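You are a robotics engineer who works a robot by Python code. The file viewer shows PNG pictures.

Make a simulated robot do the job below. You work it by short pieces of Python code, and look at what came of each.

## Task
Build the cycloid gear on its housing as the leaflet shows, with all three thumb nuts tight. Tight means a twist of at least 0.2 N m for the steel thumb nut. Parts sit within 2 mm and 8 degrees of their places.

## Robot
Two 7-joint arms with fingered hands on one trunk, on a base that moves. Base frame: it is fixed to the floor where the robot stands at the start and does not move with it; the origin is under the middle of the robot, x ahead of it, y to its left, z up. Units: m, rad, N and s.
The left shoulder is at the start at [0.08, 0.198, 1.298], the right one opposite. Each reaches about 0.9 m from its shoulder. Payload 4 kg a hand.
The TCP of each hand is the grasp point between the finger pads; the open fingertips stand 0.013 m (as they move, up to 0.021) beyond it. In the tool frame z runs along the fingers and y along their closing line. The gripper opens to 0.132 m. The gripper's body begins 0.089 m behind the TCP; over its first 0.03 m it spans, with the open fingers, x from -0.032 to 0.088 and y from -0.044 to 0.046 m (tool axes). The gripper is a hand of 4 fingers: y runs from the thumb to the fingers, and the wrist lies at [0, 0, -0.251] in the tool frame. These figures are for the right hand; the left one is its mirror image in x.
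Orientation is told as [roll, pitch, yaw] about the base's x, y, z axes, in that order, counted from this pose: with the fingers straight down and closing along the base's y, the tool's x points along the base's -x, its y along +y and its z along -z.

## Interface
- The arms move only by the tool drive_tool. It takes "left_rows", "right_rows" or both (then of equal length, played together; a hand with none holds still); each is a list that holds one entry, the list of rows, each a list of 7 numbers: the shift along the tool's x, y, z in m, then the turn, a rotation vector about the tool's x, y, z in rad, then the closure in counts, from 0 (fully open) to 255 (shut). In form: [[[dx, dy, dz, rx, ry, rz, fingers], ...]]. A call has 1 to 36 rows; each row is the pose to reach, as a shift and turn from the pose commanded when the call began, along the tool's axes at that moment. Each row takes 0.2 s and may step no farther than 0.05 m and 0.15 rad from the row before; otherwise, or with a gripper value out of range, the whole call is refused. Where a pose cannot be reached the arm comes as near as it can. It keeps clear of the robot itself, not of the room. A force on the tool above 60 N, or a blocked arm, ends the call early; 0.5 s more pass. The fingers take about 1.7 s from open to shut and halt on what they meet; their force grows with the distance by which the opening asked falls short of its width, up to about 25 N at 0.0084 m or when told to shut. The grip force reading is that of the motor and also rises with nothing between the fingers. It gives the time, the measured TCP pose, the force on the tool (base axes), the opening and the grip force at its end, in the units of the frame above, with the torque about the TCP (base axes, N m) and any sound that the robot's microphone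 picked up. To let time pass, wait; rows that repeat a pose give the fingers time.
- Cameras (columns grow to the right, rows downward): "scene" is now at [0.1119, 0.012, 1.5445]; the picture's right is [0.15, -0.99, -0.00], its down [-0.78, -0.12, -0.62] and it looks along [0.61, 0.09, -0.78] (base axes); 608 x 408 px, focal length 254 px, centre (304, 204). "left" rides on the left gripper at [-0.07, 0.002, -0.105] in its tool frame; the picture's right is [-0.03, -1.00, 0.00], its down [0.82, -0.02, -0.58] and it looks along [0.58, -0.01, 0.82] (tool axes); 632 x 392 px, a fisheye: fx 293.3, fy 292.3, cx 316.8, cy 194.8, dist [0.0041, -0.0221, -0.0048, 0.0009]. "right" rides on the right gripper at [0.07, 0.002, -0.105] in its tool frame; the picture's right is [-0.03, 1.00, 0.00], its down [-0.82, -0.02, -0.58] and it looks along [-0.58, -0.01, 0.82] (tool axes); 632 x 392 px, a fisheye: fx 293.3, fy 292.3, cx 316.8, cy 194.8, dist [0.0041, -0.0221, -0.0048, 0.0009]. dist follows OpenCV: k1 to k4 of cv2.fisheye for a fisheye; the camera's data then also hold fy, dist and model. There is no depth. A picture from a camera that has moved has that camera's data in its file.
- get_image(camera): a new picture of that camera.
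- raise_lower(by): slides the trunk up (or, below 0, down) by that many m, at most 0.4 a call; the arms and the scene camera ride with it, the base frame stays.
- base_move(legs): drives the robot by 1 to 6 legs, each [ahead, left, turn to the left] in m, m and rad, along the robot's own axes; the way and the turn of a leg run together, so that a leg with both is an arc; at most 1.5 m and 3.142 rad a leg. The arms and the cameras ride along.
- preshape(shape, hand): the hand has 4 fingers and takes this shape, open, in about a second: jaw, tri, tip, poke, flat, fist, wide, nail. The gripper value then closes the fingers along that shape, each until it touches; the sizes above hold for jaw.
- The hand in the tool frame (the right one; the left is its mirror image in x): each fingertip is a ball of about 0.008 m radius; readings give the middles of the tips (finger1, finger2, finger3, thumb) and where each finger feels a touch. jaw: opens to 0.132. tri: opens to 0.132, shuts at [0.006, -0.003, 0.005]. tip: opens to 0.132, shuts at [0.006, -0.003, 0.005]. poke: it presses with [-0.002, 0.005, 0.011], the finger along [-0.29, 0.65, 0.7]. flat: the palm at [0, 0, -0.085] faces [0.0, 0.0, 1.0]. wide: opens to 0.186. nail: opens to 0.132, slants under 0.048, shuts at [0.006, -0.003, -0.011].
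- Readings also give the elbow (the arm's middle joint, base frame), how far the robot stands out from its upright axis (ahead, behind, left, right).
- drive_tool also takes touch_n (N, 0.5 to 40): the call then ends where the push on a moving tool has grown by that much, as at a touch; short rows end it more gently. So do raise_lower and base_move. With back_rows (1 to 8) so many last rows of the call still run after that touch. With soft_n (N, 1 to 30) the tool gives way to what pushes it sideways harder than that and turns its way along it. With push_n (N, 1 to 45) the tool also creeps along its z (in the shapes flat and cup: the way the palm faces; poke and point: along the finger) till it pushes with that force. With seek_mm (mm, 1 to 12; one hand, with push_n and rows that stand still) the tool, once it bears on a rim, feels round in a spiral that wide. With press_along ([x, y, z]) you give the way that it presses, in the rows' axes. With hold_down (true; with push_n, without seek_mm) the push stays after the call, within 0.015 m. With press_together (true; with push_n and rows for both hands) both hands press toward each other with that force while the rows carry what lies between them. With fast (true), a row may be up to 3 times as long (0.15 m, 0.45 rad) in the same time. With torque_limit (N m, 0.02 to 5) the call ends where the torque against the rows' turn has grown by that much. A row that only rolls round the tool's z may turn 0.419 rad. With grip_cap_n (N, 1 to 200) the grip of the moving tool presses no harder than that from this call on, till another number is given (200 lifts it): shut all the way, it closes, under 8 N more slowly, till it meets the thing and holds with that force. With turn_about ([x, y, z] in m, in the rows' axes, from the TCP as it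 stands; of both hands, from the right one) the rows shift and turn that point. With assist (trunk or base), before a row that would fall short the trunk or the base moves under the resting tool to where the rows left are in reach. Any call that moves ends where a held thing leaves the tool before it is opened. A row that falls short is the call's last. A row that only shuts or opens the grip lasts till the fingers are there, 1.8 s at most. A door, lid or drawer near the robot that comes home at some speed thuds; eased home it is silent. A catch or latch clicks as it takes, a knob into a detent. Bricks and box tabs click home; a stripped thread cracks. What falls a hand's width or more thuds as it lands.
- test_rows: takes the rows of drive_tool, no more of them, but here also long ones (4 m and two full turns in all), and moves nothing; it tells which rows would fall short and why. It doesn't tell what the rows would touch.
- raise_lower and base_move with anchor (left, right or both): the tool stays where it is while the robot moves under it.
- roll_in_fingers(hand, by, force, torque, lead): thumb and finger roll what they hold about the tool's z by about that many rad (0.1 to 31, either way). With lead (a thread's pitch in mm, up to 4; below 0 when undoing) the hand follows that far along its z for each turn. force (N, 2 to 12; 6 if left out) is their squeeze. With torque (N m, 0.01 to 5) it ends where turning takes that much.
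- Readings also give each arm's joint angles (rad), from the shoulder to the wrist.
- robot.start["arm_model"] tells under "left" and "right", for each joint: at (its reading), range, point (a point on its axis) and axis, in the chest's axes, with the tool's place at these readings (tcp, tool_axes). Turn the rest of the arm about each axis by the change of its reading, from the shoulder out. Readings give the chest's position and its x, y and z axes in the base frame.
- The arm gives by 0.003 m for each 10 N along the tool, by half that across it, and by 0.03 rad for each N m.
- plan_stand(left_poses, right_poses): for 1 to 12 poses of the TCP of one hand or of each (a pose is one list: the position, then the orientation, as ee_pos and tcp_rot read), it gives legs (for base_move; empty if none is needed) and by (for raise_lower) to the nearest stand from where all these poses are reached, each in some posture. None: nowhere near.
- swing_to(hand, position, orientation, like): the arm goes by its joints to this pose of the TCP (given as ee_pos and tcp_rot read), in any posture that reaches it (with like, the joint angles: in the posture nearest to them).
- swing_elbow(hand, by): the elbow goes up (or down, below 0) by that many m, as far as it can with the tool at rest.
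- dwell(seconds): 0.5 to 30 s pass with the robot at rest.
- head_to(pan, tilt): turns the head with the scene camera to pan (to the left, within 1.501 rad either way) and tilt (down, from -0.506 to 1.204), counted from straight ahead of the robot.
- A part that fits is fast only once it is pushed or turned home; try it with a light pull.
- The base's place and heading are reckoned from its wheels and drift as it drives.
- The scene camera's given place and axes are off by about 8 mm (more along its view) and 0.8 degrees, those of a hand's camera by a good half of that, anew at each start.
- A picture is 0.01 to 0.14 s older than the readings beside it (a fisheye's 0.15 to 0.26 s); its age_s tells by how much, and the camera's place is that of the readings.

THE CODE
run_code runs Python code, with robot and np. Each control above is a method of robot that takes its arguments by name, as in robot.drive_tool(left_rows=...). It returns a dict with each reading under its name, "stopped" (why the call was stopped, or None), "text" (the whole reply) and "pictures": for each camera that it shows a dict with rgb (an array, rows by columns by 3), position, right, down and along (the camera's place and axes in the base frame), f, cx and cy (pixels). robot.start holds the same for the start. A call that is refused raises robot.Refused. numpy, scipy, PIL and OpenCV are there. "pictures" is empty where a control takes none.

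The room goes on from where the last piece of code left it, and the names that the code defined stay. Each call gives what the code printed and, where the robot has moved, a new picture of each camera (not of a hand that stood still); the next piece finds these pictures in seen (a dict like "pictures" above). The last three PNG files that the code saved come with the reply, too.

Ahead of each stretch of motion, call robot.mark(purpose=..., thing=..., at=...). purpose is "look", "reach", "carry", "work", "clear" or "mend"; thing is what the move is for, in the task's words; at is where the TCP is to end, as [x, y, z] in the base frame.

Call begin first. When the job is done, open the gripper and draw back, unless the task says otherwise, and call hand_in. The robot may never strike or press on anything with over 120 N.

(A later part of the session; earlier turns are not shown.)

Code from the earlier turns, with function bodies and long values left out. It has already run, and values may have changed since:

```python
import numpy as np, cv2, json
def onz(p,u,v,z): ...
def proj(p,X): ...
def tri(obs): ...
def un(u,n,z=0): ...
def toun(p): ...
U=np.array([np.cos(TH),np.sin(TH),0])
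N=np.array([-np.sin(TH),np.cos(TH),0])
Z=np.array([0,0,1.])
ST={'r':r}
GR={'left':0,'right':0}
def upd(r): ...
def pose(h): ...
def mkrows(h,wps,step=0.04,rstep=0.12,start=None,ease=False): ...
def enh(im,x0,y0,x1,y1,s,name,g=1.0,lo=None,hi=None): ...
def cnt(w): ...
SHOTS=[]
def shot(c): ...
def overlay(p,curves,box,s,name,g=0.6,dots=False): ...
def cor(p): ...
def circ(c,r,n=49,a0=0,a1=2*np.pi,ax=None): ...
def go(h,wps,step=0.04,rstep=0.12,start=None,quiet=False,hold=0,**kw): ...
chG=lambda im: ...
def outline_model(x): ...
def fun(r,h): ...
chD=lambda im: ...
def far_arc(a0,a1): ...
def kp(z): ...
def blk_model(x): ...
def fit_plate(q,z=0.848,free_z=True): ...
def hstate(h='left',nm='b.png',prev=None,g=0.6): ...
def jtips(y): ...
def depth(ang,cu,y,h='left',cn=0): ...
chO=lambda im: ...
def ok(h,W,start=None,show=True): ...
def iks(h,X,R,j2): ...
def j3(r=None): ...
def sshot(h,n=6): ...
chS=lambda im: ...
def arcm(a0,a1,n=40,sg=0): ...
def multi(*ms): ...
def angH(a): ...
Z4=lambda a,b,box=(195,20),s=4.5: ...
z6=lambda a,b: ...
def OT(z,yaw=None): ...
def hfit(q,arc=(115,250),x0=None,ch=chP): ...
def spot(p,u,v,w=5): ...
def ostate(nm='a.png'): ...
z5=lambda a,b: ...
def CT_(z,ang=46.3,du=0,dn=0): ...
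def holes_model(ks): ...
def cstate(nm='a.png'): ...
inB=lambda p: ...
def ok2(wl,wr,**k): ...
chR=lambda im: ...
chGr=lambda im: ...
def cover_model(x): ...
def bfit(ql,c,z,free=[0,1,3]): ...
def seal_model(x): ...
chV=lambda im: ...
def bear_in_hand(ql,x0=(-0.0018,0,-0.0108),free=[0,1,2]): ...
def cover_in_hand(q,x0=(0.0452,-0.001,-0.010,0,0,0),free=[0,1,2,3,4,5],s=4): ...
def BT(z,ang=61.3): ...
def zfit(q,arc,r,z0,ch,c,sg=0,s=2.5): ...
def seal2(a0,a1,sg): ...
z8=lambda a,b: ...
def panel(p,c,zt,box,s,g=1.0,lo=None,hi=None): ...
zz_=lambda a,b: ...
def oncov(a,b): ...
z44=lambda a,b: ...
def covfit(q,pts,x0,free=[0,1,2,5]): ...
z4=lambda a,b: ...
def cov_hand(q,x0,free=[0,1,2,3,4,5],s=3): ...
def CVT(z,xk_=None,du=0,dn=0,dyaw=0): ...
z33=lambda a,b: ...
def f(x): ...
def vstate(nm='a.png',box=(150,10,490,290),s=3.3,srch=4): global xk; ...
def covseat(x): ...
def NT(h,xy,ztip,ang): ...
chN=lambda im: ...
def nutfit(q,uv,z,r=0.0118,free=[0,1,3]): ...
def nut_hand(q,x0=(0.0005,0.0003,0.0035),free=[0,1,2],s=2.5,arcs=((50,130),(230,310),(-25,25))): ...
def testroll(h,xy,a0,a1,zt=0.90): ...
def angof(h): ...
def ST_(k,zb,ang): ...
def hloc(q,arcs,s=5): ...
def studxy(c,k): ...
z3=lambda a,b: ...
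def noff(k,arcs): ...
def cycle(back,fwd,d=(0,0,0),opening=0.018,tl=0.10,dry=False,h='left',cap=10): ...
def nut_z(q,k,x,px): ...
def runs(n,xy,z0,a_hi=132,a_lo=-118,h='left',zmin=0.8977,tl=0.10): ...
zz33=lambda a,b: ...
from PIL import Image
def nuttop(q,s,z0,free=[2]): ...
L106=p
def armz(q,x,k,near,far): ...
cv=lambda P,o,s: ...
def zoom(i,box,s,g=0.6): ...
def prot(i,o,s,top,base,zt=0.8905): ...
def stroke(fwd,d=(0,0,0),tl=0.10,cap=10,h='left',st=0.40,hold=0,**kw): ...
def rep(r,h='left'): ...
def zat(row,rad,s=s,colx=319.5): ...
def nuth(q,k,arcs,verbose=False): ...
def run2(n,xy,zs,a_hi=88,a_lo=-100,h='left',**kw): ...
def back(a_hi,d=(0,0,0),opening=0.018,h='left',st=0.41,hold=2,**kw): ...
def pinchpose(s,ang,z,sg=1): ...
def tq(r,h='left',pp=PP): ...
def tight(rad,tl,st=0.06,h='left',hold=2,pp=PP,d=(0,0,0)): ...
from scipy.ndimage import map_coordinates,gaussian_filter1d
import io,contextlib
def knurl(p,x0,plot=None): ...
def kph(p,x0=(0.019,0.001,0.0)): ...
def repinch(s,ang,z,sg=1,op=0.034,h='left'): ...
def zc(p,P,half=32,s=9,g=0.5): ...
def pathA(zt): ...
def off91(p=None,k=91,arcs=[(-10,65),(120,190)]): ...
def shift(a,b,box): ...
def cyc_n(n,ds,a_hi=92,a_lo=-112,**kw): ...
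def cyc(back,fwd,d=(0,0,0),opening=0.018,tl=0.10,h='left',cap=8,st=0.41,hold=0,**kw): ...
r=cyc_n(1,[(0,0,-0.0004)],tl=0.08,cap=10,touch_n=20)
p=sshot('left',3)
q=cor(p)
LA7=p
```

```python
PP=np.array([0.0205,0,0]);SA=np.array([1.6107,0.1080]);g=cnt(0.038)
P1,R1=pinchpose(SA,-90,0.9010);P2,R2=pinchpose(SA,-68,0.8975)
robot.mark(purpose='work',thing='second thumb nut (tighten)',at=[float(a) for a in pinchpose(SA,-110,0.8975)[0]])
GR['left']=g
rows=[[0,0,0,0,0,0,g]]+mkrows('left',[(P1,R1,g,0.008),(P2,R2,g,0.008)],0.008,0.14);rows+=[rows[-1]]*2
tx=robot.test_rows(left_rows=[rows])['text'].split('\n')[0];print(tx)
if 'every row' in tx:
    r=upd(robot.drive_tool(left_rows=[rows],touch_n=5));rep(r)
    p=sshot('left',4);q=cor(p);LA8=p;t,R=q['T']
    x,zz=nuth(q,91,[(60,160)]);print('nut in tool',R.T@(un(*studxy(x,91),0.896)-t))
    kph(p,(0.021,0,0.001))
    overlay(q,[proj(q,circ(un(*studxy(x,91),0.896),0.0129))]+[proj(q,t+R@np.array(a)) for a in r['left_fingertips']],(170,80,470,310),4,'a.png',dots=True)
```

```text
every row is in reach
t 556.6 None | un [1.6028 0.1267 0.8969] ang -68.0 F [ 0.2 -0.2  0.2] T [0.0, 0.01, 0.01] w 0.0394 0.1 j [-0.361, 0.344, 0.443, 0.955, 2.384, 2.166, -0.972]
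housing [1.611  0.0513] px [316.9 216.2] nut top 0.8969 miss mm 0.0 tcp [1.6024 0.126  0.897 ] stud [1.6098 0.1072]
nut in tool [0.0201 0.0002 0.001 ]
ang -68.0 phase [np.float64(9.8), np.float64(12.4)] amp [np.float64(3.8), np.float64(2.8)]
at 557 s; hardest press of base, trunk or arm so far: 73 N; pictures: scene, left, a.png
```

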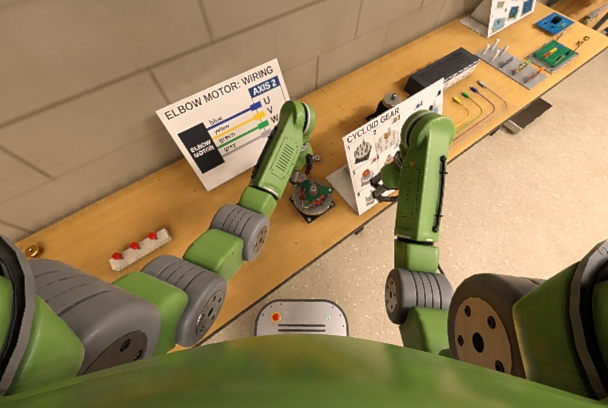

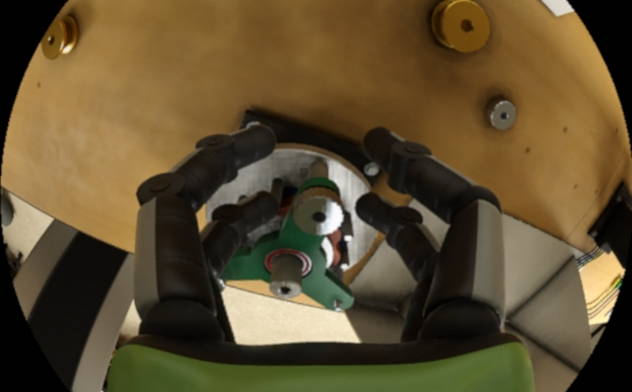

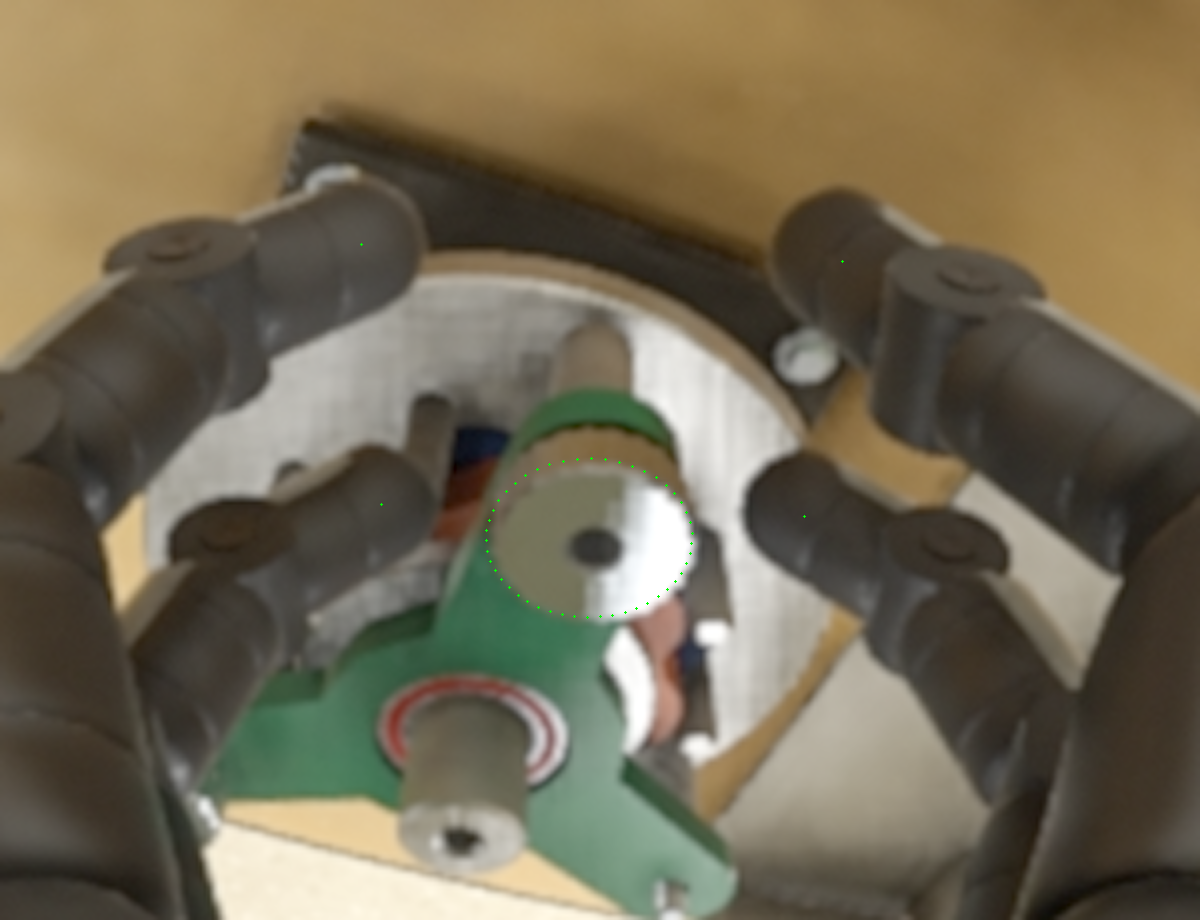

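```python
r=upd(robot.drive_tool(left_rows=[[[0,0,0,0,0,0,255.]]*3],grip_cap_n=200));GR['left']=255.;rep(r);T0=tq(r,pp=PP)
kph(sshot('left',3),(0.021,0,0.001))
r=tight(0.72,0.27-min(0,T0)*0.5,st=0.06,hold=0,pp=PP)
LA9=sshot('left',3);kph(LA9,(0.021,0,0.001))
```

```text
t 562.2 None | un [1.6027 0.1272 0.8965] ang -68.1 F [-0.2  1.7 -1.2] T [0.01, -0.01, 0.02] w 0.0045 25.1 j [-0.361, 0.344, 0.443, 0.955, 2.384, 2.164, -0.972]
  > left_touch: [-, [0.0193, 0.0119, 0.0042], [0.0189, -0.0145, 0.0039], -]
  torque about the nut 0.014 F tool [-1.  -0.3  0.6] tips [[-0.0177, 0.0061, 0.0055], [0.0174, 0.0165, 0.0038], [0.0177, -0.0182, 0.0039], [-0.0183, -0.0028, 0.0034]]
ang -68.0 phase [np.float64(12.3), np.float64(10.5)] amp [np.float64(7.9), np.float64(2.5)]
t 564.9 None | un [1.6165 0.1257 0.8962] ang -108.7 F [-3.7  0.5 -0.1] T [0.03, 0.02, 0.15] w 0.0044 24.7 j [-0.377, 0.375, 0.476, 0.85, 2.421, 2.101, -1.628]
  > left_touch: [-, [0.0177, 0.0125, 0.0044], [0.0191, -0.0129, 0.0038], -]
  torque about the nut 0.226 F tool [0.7 3.7 0.1] tips [[-0.0177, 0.0061, 0.0055], [0.0187, 0.0168, 0.0034], [0.0177, -0.0182, 0.0039], [-0.0183, -0.0028, 0.0034]]
ang -108.7 phase [np.float64(10.4), np.float64(10.9)] amp [np.float64(3.8), np.float64(2.8)]
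at 565 s; hardest press of base, trunk or arm so far: 73 N; pictures: scene, left
```

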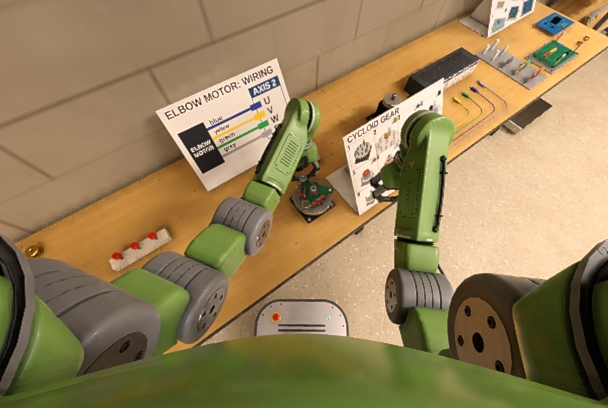

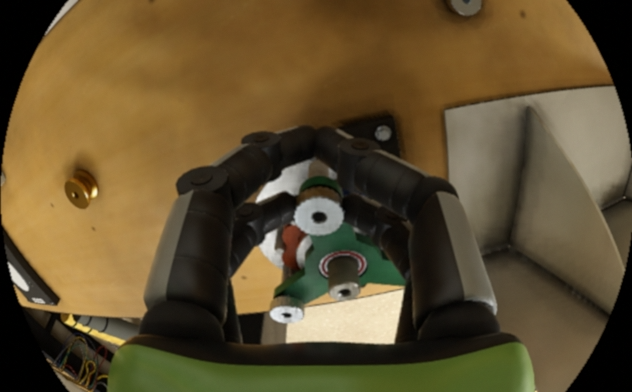

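```python
PP=np.array([0.0225,0,0])
r=repinch(np.array([1.6103,0.1077]),-72,0.8970)
p=sshot('left',3);kph(p,(0.023,0,0.001));print(knurl(p,(0.023,0,0.001))[1])
for i in range(3):
    r=tight(0.21,0.45,st=0.07,hold=0,pp=PP)
    p=sshot('left',3);kph(p,(0.023,0,0.001));xa=knurl(p,(0.023,0,0.001))[1];print(xa)
    if r['stopped'] or xa[0]>0.028: break
```

```text
t 572.5 None | un [1.603  0.1298 0.8984] ang -72.6 F [-1.2  2.9 -1.6] T [0.05, 0.02, -0.01] w 0.006 25.2 j [-0.358, 0.346, 0.452, 0.941, 2.388, 2.154, -1.049]
  > left_touch: [-, [0.0194, 0.0108, 0.004], [0.0189, -0.0127, 0.0034], -]
  torque about the nut 0.002 F tool [-2.5  0.5  1.3] tips [[-0.0178, 0.0036, 0.0035], [0.0184, 0.015, 0.004], [0.0182, -0.0168, 0.0037], [-0.0184, -0.0045, 0.0048]]
ang -72.6 phase [np.float64(11.8), np.float64(10.2)] amp [np.float64(3.7), np.float64(2.2)]
[ 0.0245 -0.0004  0.001 ]
t 573.5 None | un [1.6079 0.135  0.8979] ang -84.5 F [-1.5  8.4 -1.4] T [0.07, 0.0, 0.05] w 0.0052 24.9 j [-0.358, 0.36, 0.459, 0.909, 2.402, 2.128, -1.241]
  > left_touch: [-, [0.0196, 0.0096, 0.0036], [0.0206, -0.0124, 0.0044], -]
  torque about the nut 0.066 F tool [-8.5  0.7  1.5] tips [[-0.0178, 0.0036, 0.0035], [0.0185, 0.0139, 0.0036], [0.0176, -0.0166, 0.0035], [-0.0184, -0.0045, 0.0048]]
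ang -84.5 phase [np.float64(9.8), np.float64(11.6)] amp [np.float64(2.0), np.float64(2.6)]
[ 0.0273 -0.0009  0.001 ]
t 574.6 None | un [1.6154 0.1426 0.8997] ang -96.4 F [ 1.6 21.8  1.1] T [-0.01, 0.01, -0.03] w 0.0028 24.9 j [-0.358, 0.387, 0.464, 0.866, 2.41, 2.1, -1.435]
  torque about the nut -0.012 F tool [-21.9   0.8  -0.8] tips [[-0.0178, 0.0036, 0.0035], [0.0179, 0.0034, 0.0001], [0.0178, -0.0038, 0.0], [-0.0184, -0.0045, 0.0048]]
ang -96.4 phase [np.float64(6.3), np.float64(2.2)] amp [np.float64(0.3), np.float64(2.6)]
[ 0.0217 -0.001   0.001 ]
t 575.7 None | un [1.6192 0.1409 0.9057] ang -108.7 F [ 5.7 21.7 10. ] T [0.03, 0.01, -0.04] w 0.0 25.1 j [-0.367, 0.387, 0.487, 0.848, 2.416, 2.093, -1.637]
  > left_touch: [-, [0.0217, 0.0021, 0.0099], [0.0218, -0.0039, 0.0078], -]
  torque about the nut -0.006 F tool [-22.7   1.5  -9.4] tips [[-0.018, 0.0065, 0.0057], [0.018, 0.0039, 0.0041], [0.0187, -0.0059, 0.0048], [-0.0177, -0.0048, 0.0049]]
ang -108.8 phase [np.float64(12.1), np.float64(4.9)] amp [np.float64(1.6), np.float64(0.4)]
[0.0283 0.0005 0.001 ]
at 576 s; hardest press of base, trunk or arm so far: 73 N; pictures: scene, left
```

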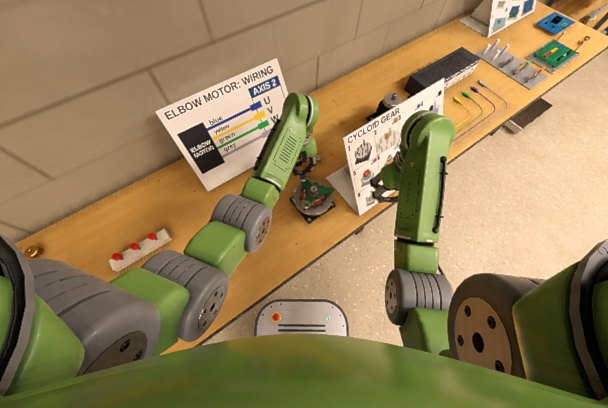

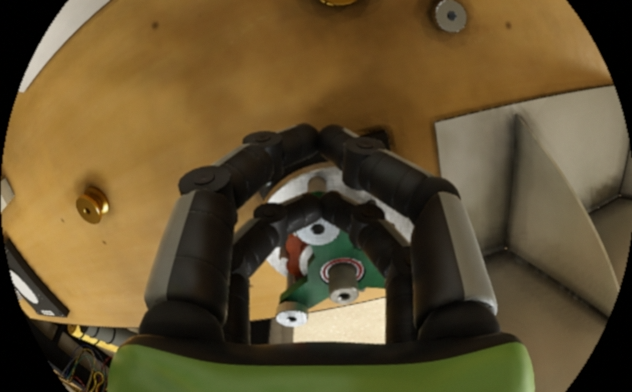

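```python
PP=np.array([0.0187,0,0]);SA=np.array([1.6103,0.1077])
robot.mark(purpose='mend',thing='second thumb nut (pinch it anew)',at=[float(a) for a in pinchpose(SA,-72,0.8975)[0]])
g=cnt(0.036)
r=upd(robot.drive_tool(left_rows=[[[0,0,0,0,0,0,g]]*2]));GR['left']=g;rep(r)
a0=angof('left');W=[pinchpose(SA,a0+(-72-a0)*i/5,0.8978)+(g,) for i in range(1,6)]
r=go('left',W,step=0.02,rstep=0.149,hold=2,touch_n=6,quiet=True);rep(r)
p=sshot('left',3);kph(p,(0.019,0,0.001));xa=knurl(p,(0.019,0,0.001))[1];print(xa);nuth(cor(p),91,[(60,160)])
```

```text
t 578.5 None | un [1.6223 0.1409 0.9064] ang -108.6 F [-0.  -0.2  0.4] T [0.0, -0.01, 0.01] w 0.0359 0.0 j [-0.361, 0.433, 0.466, 0.803, 2.419, 2.098, -1.644]
t 580.6 None | un [1.6002 0.1147 0.8889] ang -71.8 F [-0.2 -1.  -0.2] T [0.01, -0.02, -0.02] w 0.036 0.1 j [-0.375, 0.295, 0.464, 0.977, 2.398, 2.15, -1.016]
  > left_touch: [-, -, [0.0169, -0.0191, 0.006], -]
ang -71.8 phase [np.float64(8.3), np.float64(4.7)] amp [np.float64(1.7), np.float64(1.0)]
[ 0.0157 -0.0007  0.001 ]
housing [1.6107 0.0518] px [336.  208.7] nut top 0.8965 miss mm 1.0 tcp [1.5997 0.1144 0.8889] stud [1.6094 0.1078]
at 581 s; hardest press of base, trunk or arm so far: 73 N; pictures: scene, left
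```

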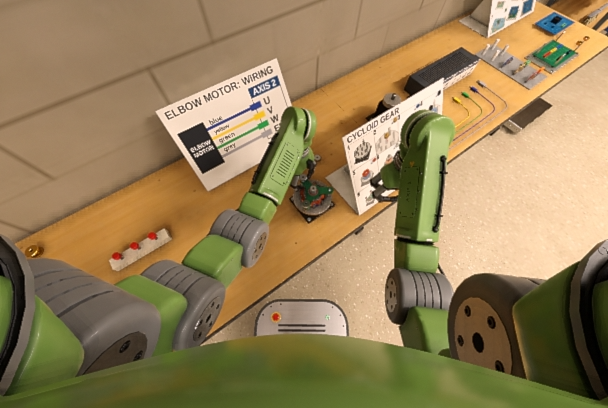

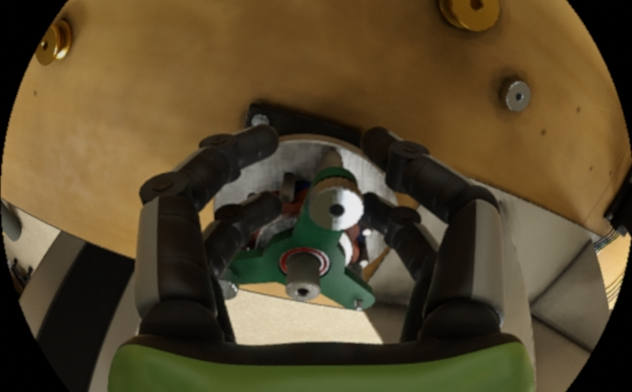

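```python
P,R_=pinchpose(SA,-72,0.8978)
r=go('left',[(P,R_,None,0.006)],hold=2,touch_n=6,quiet=True);rep(r)
p=sshot('left',3);kph(p,(0.019,0,0.001));xa=knurl(p,(0.019,0,0.001))[1];print(xa);nuth(cor(p),91,[(60,160)])
```

```text
t 581.8 None | un [1.6043 0.1242 0.8982] ang -71.9 F [ 0.4 -0.7  0.7] T [0.03, 0.03, 0.02] w 0.036 0.1 j [-0.363, 0.337, 0.461, 0.944, 2.395, 2.159, -1.035]
ang -71.9 phase [np.float64(11.2), np.float64(11.0)] amp [np.float64(1.9), np.float64(2.7)]
[ 0.0169 -0.0003  0.001 ]
housing [1.6096 0.0522] px [315.2 209.1] nut top 0.8956 miss mm 0.1 tcp [1.604  0.1247 0.8975] stud [1.6084 0.1082]
at 582 s; hardest press of base, trunk or arm so far: 73 N; pictures: scene, left
```

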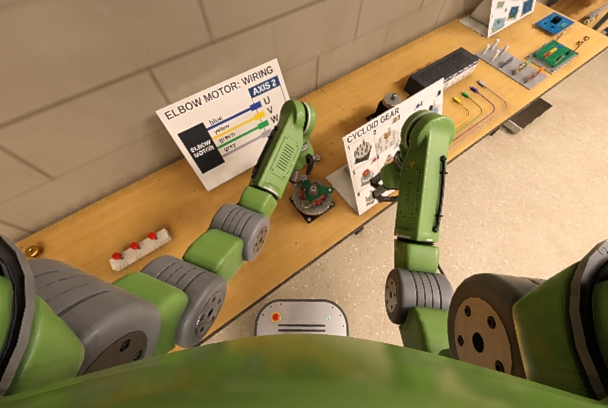

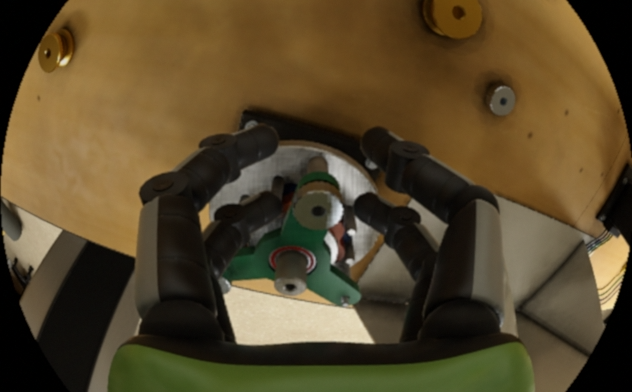

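```python
robot.mark(purpose='work',thing='second thumb nut (tighten)',at=[float(a) for a in pinchpose(SA,-105,0.8975)[0]])
t,R=pose('left');v=[float(a) for a in R.T@un(-0.0003,0.001,-0.0006)]
r=upd(robot.drive_tool(left_rows=[[v+[0,0,0,GR['left']]]+[v+[0,0,0,255.]]*2],grip_cap_n=200));GR['left']=255.;rep(r);tq(r,pp=PP)
p=sshot('left',3);kph(p,(0.019,0,0.001));print(knurl(p,(0.019,0,0.001))[1])
for i in range(2):
    r=tight(0.24,0.45,st=0.08,hold=0,pp=PP)
    p=sshot('left',3);kph(p,(0.019,0,0.001));xa=knurl(p,(0.019,0,0.001))[1];print(xa)
    if r['stopped'] or xa[0]>0.0235 or np.linalg.norm(r['left_force'])>10: break
```

```text
t 584.1 None | un [1.6051 0.1246 0.8969] ang -71.9 F [ 1.1 -0.  -2.2] T [0.06, -0.05, -0.03] w 0.0068 24.5 j [-0.363, 0.335, 0.459, 0.944, 2.396, 2.154, -1.031]
  > left_touch: [-, [0.0176, 0.0121, 0.0032], [0.0182, -0.0131, 0.0046], -]
  torque about the nut -0.047 F tool [ 0.4 -0.9  1. ] tips [[-0.0178, 0.0054, 0.0036], [0.0182, 0.0168, 0.0041], [0.0184, -0.0174, 0.0049], [-0.0179, -0.0043, 0.0047]]
ang -72.0 phase [np.float64(11.8), np.float64(12.0)] amp [np.float64(2.7), np.float64(2.4)]
[ 0.0191 -0.0004  0.001 ]
t 587.1 None | un [1.6083 0.1264 0.8972] ang -85.5 F [ 0.2  0.1 -1.7] T [0.04, -0.01, 0.15] w 0.0068 24.9 j [-0.367, 0.351, 0.469, 0.906, 2.405, 2.133, -1.253]
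  > left_touch: [-, [0.0176, 0.012, 0.0042], [0.019, -0.0129, 0.0053], -]
  torque about the nut 0.146 F tool [-0.1 -0.2  1.7] tips [[-0.0178, 0.0054, 0.0036], [0.0182, 0.0168, 0.0041], [0.0184, -0.0174, 0.0049], [-0.0169, -0.0038, 0.0032]]
ang -85.6 phase [np.float64(9.7), np.float64(11.6)] amp [np.float64(2.8), np.float64(1.3)]
[ 0.0203 -0.0006  0.001 ]
t 589.9 None | un [1.6139 0.1255 0.8966] ang -99.0 F [ 2.7  0.4 -1.2] T [0.07, -0.03, 0.27] w 0.0068 25.1 j [-0.374, 0.367, 0.48, 0.862, 2.41, 2.117, -1.475]
  > left_touch: [-, [0.0173, 0.0115, 0.0041], [0.0192, -0.0126, 0.0048], -]
  torque about the nut 0.222 F tool [-0.8 -2.6  1.2] tips [[-0.0178, 0.0054, 0.0036], [0.0182, 0.0168, 0.0041], [0.0184, -0.0174, 0.0049], [-0.0169, -0.0038, 0.0032]]
ang -99.0 phase [np.float64(13.7), np.float64(14.9)] amp [np.float64(3.6), np.float64(2.5)]
[ 0.02   -0.0006  0.001 ]
at 591 s; hardest press of base, trunk or arm so far: 73 N; pictures: scene, left
```

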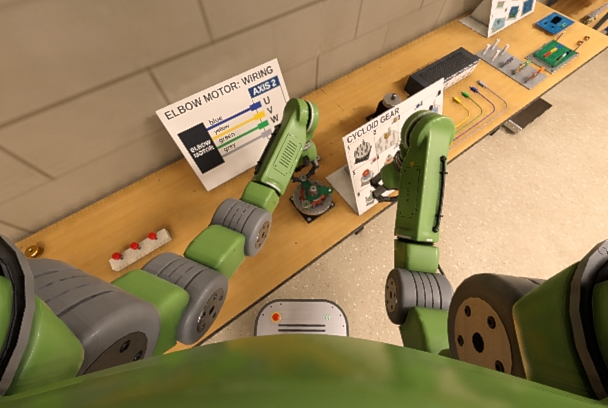

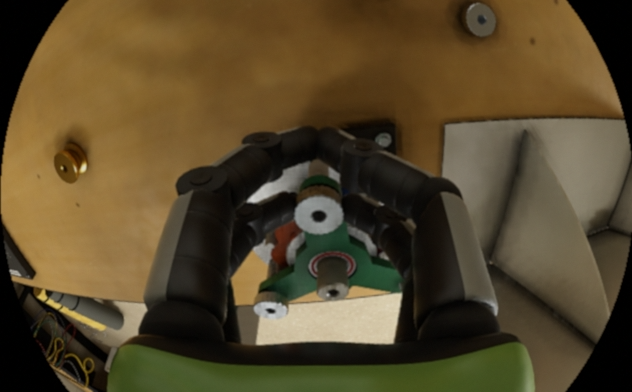

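```python
def outline(p,x0=(0.019,0,0.001)):
    q=cor(p);t,R=q['T']
    with contextlib.redirect_stdout(io.StringIO()):
        xa,m=nut_hand(q,tuple(x0),free=[0,1],s=4,arcs=((-70,70),));xa,m=nut_hand(q,tuple(xa),free=[0,1],s=2,arcs=((-70,70),))
    c=toun(t+R@xa);a0=np.degrees(np.arctan2(*toun(R[:,0])[1::-1]))
    im=p['rgb'].astype(float);g=im[...,0]+im[...,2]*0.5;out=[]
    for nm,ar,dz in (('far',np.arange(-75,76,1.),-0.0005),('near',np.arange(115,246,1.),-0.0075)):
        A=np.radians(ar+a0);rs=np.arange(0.0108,0.0152,0.00005)
        P=(c[None,None,:]+np.stack([rs[:,None]*np.cos(A),rs[:,None]*np.sin(A),np.full((len(rs),len(A)),dz)],-1)).reshape(-1,3)@np.array([U,N,Z])
        uv=proj(q,P);S=map_coordinates(g,[uv[:,1],uv[:,0]],order=3).reshape(len(rs),len(A))
        D=np.clip(-np.gradient(gaussian_filter1d(S,3,axis=0),axis=0),0,None)**3
        e=(D*rs[:,None]).sum(0)/(D.sum(0)+1e-9);e=e-gaussian_filter1d(e,8);out.append((ar+a0,e*1000,S))
    return a0,xa,out
import matplotlib;matplotlib.use('Agg');import matplotlib.pyplot as plt
```

```text
Traceback (most recent call last):
  File "code250", line 14, in <module>
    import matplotlib;matplotlib.use('Agg');import matplotlib.pyplot as plt
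    ^^^^^^^^^^^^^^^^^
ModuleNotFoundError: No module named 'matplotlib'
at 591 s; hardest press of base, trunk or arm so far: 73 N; pictures: none, as the robot has not moved
```

```python
ids=[i for i,s in enumerate(SHOTS) if s['hand']=='left'][-11:]
def plotk(ps,name='a.png',amin=-200,amax=180):
    Hh=70;img=np.full((Hh*len(ps),int((amax-amin)*4.5),3),255,np.uint8)
    for a in range(amin//15*15,amax,15): cv2.line(img,(int((a-amin)*4.5),0),(int((a-amin)*4.5),img.shape[0]),(220,220,220),1)
    for j,p in enumerate(ps):
        try: a0,xa,out=outline(p)
        except Exception as e: print(e);continue
        ph=[]
        for A,e,S in out:
            pts=np.stack([(A-amin)*4.5,Hh*j+Hh/2-np.clip(e,-0.4,0.4)*80],1).astype(np.int32);cv2.polylines(img,[pts],False,(200,0,0),1,cv2.LINE_AA)
            w=np.hanning(len(e))**0.5;F=(w*np.clip(e,-.25,.25)*np.exp(-1j*24*np.radians(A))).sum()/w.sum();ph.append((round(-np.degrees(np.angle(F))/24%15,1),round(abs(F)*2,3)))
        cv2.putText(img,'%.0f'%a0,(2,Hh*j+20),0,0.5,(0,0,0),1);print(round(a0,1),xa.round(4),[(float(a),float(b)) for a,b in ph])
    Image.fromarray(img).save(name)
plotk([LA8]+[SHOTS[i] for i in ids])
```

```text
-68.0 [ 0.0208 -0.0006  0.001 ] [(11.1, 0.114), (12.2, 0.123)]
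-68.0 [ 0.022  -0.0008  0.001 ] [(12.4, 0.127), (10.8, 0.123)]
-108.7 [ 0.0209 -0.0007  0.001 ] [(11.5, 0.085), (11.4, 0.141)]
-72.6 [0.0232 0.0028 0.001 ] [(10.1, 0.076), (10.6, 0.069)]
-84.5 [ 0.0182 -0.0003  0.001 ] [(9.2, 0.064), (8.0, 0.075)]
-96.4 [ 0.0167 -0.0014  0.001 ] [(12.1, 0.027), (14.0, 0.034)]
-108.8 [ 0.02   -0.0008  0.001 ] [(12.5, 0.038), (1.3, 0.064)]
-71.8 [ 0.0157 -0.0007  0.001 ] [(3.2, 0.045), (5.2, 0.064)]
-71.9 [ 0.0169 -0.0003  0.001 ] [(14.9, 0.011), (10.8, 0.088)]
-72.0 [ 0.0191 -0.0004  0.001 ] [(10.8, 0.061), (11.5, 0.11)]
-85.6 [ 0.0203 -0.0006  0.001 ] [(10.5, 0.086), (11.7, 0.106)]
-99.0 [ 0.02   -0.0006  0.001 ] [(13.4, 0.074), (0.1, 0.104)]
at 591 s; hardest press of base, trunk or arm so far: 73 N; pictures: a.png
```

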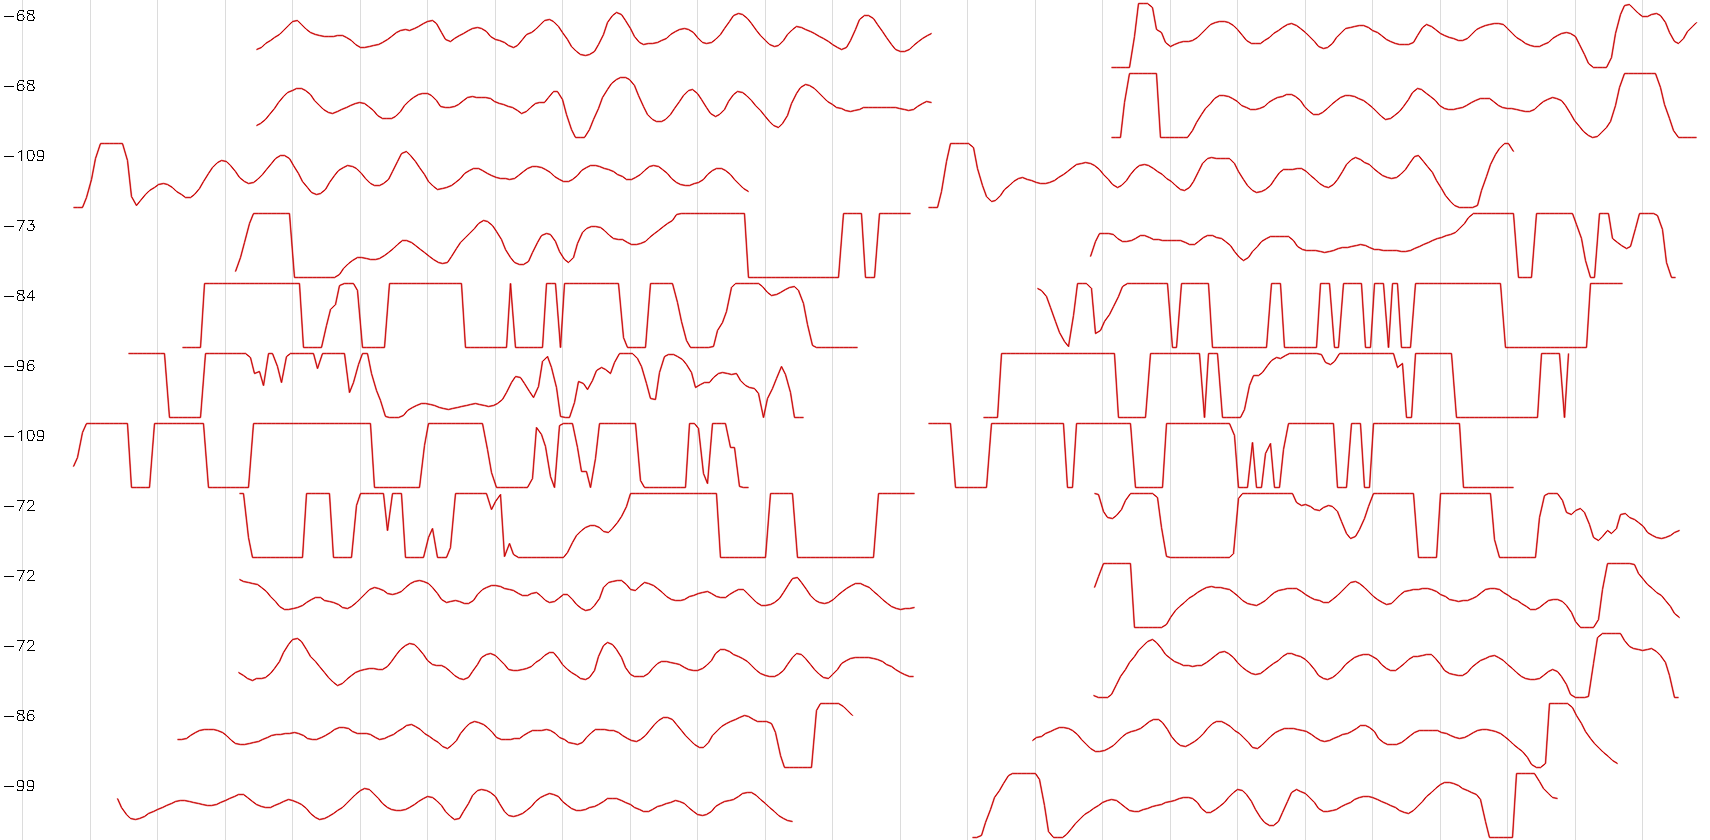

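```python
def kp(p,x0=(0.019,0,0.001)):
    a0,xa,out=outline(p,x0);F=0;ph=[]
    for A,e,S in out:
        w=np.hanning(len(e))**0.5;f=(w*np.clip(e,-.25,.25)*np.exp(-1j*24*np.radians(A))).sum()/w.sum();F=F+f/abs(f);ph.append((float(round(-np.degrees(np.angle(f))/24%15,1)),float(round(abs(f)*2,2))))
    print('ang',round(a0,1),'nut x',xa[:2].round(4),'phase',round(-np.degrees(np.angle(F))/24%15,1),ph)
kp(sshot('left',4))
r=repinch(np.array([1.6108,0.1072]),-72,0.8970)
kp(sshot('left',4))
r=tight(0.66,0.33,st=0.132,hold=0,pp=PP)
kp(sshot('left',4))
```

```text
ang -98.9 nut x [ 0.02   -0.0006] phase 14.2 [(13.2, 0.07), (0.2, 0.1)]
t 599.6 None | un [1.6036 0.1269 0.8983] ang -72.8 F [-0.8  0.3 -1.6] T [0.03, -0.02, 0.03] w 0.0042 24.9 j [-0.361, 0.333, 0.466, 0.944, 2.393, 2.154, -1.049]
  > left_touch: [-, [0.0175, 0.012, 0.0043], [0.0197, -0.0137, 0.0038], -]
  torque about the nut 0.019 F tool [ 0.1 -0.6  1.4] tips [[-0.0174, 0.0051, 0.0045], [0.0182, 0.0168, 0.0041], [0.0181, -0.0182, 0.0033], [-0.0186, -0.0029, 0.0039]]
ang -72.8 nut x [ 0.0192 -0.0001] phase 14.9 [(0.6, 0.1), (14.1, 0.06)]
t 601.1 None | un [1.6176 0.1345 0.8988] ang -110.2 F [ 6.4 17.2 -3.4] T [0.11, -0.1, 0.13] w 0.0031 25.0 j [-0.374, 0.372, 0.497, 0.841, 2.421, 2.091, -1.655]
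  > left_touch: [-, [0.0211, 0.0082, 0.0035], [0.0208, -0.0116, 0.0037], -]
  torque about the nut 0.129 F tool [-18.3  -0.    3.6] tips [[-0.0174, 0.0051, 0.0045], [0.0184, 0.0145, 0.0027], [0.0179, -0.0156, 0.0042], [-0.0186, -0.0029, 0.0039]]
ang -110.3 nut x [0.0184 0.0009] phase 1.8 [(14.6, 0.04), (3.9, 0.09)]
at 601 s; hardest press of base, trunk or arm so far: 73 N; pictures: scene, left
```

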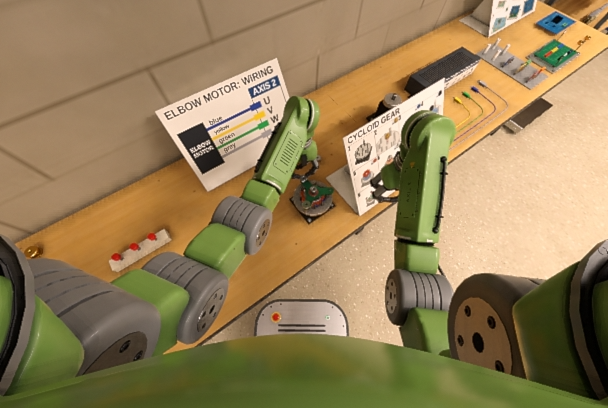

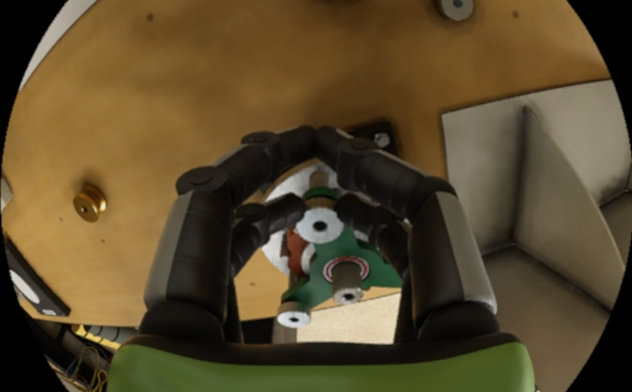

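```python
p=SHOTS[-1] if SHOTS[-1]['hand']=='left' else sshot('left',4)
kp(p,(0.027,0,0.002));kp(sshot('left',4),(0.027,0,0.002))
Image.fromarray(enh(p['rgb'],270,175,370,265,9,None,0.6,0,None)).save('a.png')
```

```text
ang -110.3 nut x [ 0.0278 -0.0013] phase 14.8 [(0.4, 0.06), (14.3, 0.07)]
ang -110.3 nut x [ 0.0278 -0.0013] phase 14.8 [(0.3, 0.06), (14.3, 0.07)]
at 601 s; hardest press of base, trunk or arm so far: 73 N; pictures: a.png
```

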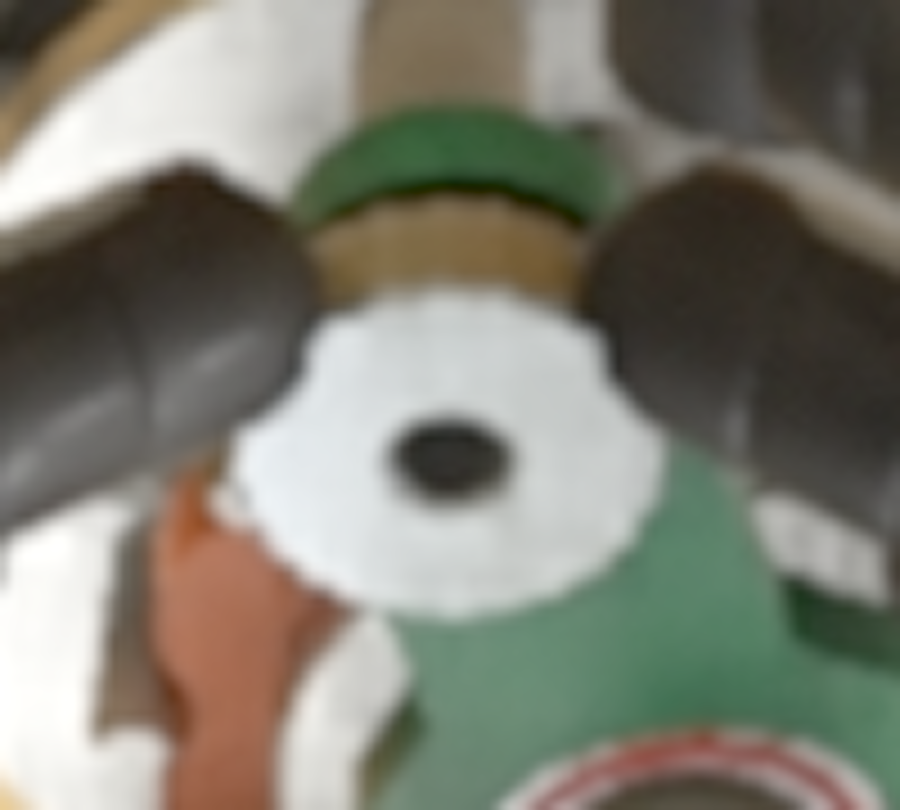

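```python
ps=sshot('scene',4) if False else shot('scene');pr=sshot('right',4);qr=cor(pr)
Image.fromarray(enh(ps['rgb'],230,60,480,350,4,None,0.7,0,None)).save('a.png')
Image.fromarray(enh(pr['rgb'],0,0,632,392,2,None,0.7,0,None)).save('b.png')
print(ST['r']['stands out'],ST['r']['robot x, y, heading'],toun(pose('right')[0]))
print(robot.plan_stand(left_poses=[[float(a) for a in list(un(1.737,0.198,0.814))+list(ST['r']['left_tcp_rot'])]]) ['text'][:400])
```

```text
[0.665, 0.275, 0.286, 0.298] [1.0385, -0.848, 0.539] [ 1.7428 -0.1162  0.9846]
legs: [[0.15, -0.15, 0.0]]
by: -0.1
at 601 s; hardest press of base, trunk or arm so far: 73 N; pictures: scene, a.png, b.png
```

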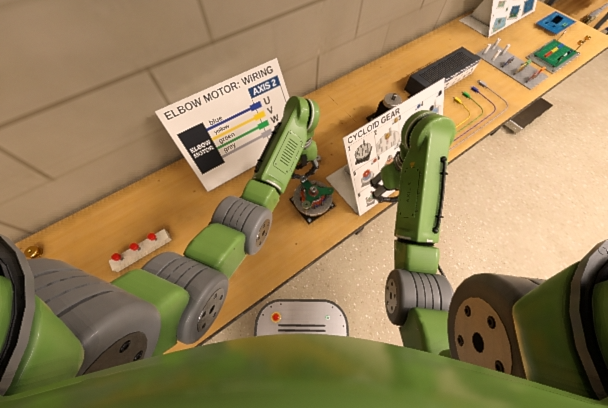

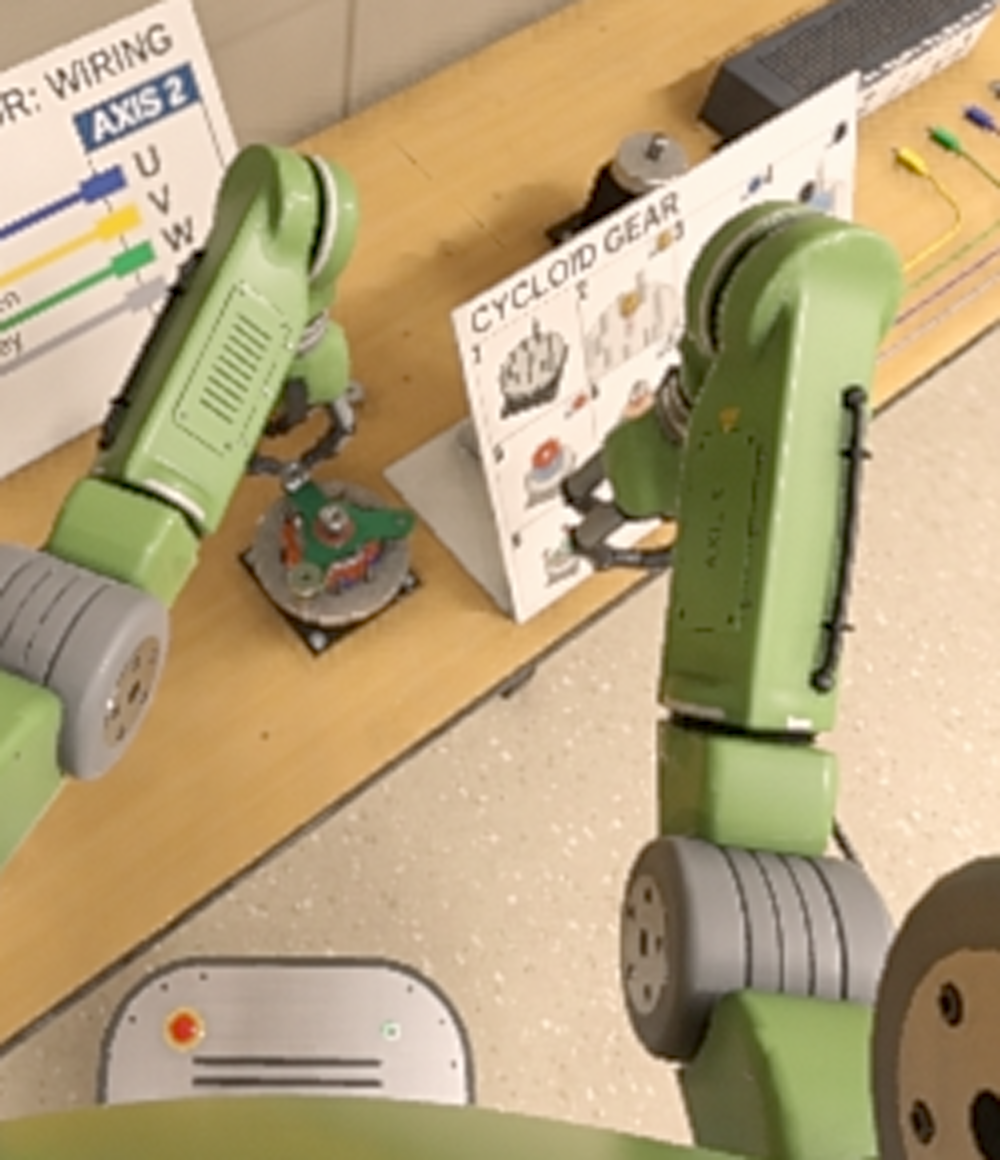

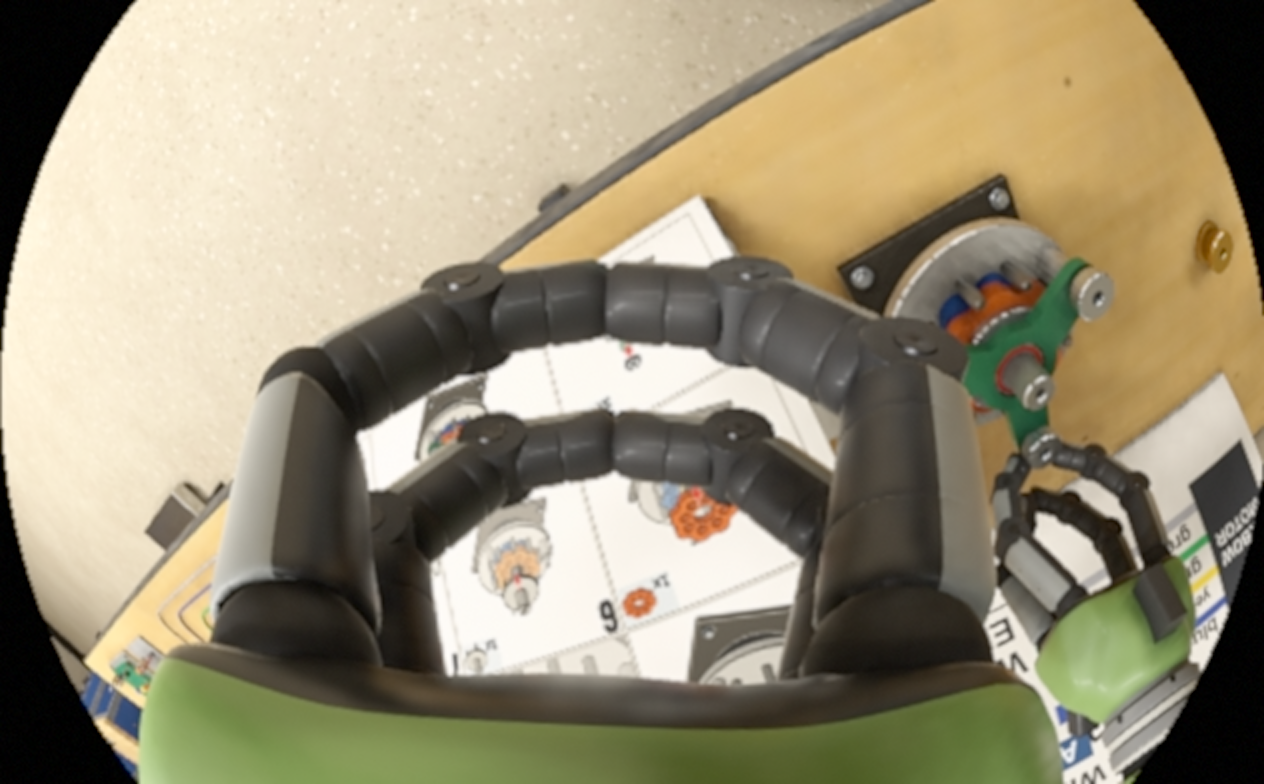

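```python
f=lambda o:(lambda X,e:(toun(X),np.round(e,4)))(*tri(o))
print('small',f([(ps,358.5,230),(qr,277,98)]))
print('foot',f([(ps,512,131),(qr,92,243)]))
print('leaf BL',f([(ps,360,215.5),(qr,349.5,98.5)]),toun(onz(qr,349.5,98.5,0.802)),toun(onz(ps,360,215.5,0.802)))
for zz in (0.2,0.3): print('base',zz,[toun(onz(ps,*a,zz))[:2] for a in ((255,325),(262,306),(275,299),(330,299),(343,307),(348,325))])
print('nut C',toun(onz(cor(LA8),502,114,0.810)),'knob',toun(onz(cor(LA8),465,25,0.822)))
# leaflet's left edge in hand pictures
Image.fromarray(enh(L106['rgb'],0,0,200,300,4,None,0.8,0,None)).save('a.png')
Image.fromarray(enh(LA7['rgb'],420,20,632,330,4,None,0.8,0,None)).save('b.png')
print('edge table',[toun(onz(ps,*a,0.80))[:2] for a in ((230,322),(300,270),(380,212))])
```

```text
small (array([1.9515, 0.0004, 0.1558]), array([0.0129, 0.0129]))
foot (array([ 3.6915, -0.0212, -0.0434]), array([0.0127, 0.0127]))
leaf BL (array([ 1.7197, -0.0766,  0.8163]), array([0.0072, 0.0072])) [ 1.719  -0.0795  0.802 ] [ 1.7285 -0.066   0.802 ]
base 0.2 [array([ 1.1738, -0.0875]), array([ 1.2482, -0.0307]), array([ 1.3217, -0.0401]), array([ 1.5591, -0.205 ]), array([ 1.5907, -0.2745]), array([ 1.5586, -0.3548])]
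base 0.3 [array([ 1.1869, -0.0992]), array([ 1.256 , -0.0464]), array([ 1.3244, -0.0551]), array([ 1.545 , -0.2084]), array([ 1.5744, -0.273 ]), array([ 1.5445, -0.3476])]
nut C [1.7352 0.1967 0.81  ] knob [1.6603 0.2347 0.822 ]
edge table [array([ 1.1965, -0.1092]), array([ 1.4489, -0.1018]), array([ 1.7965, -0.0956])]
at 601 s; hardest press of base, trunk or arm so far: 73 N; pictures: a.png, b.png
```

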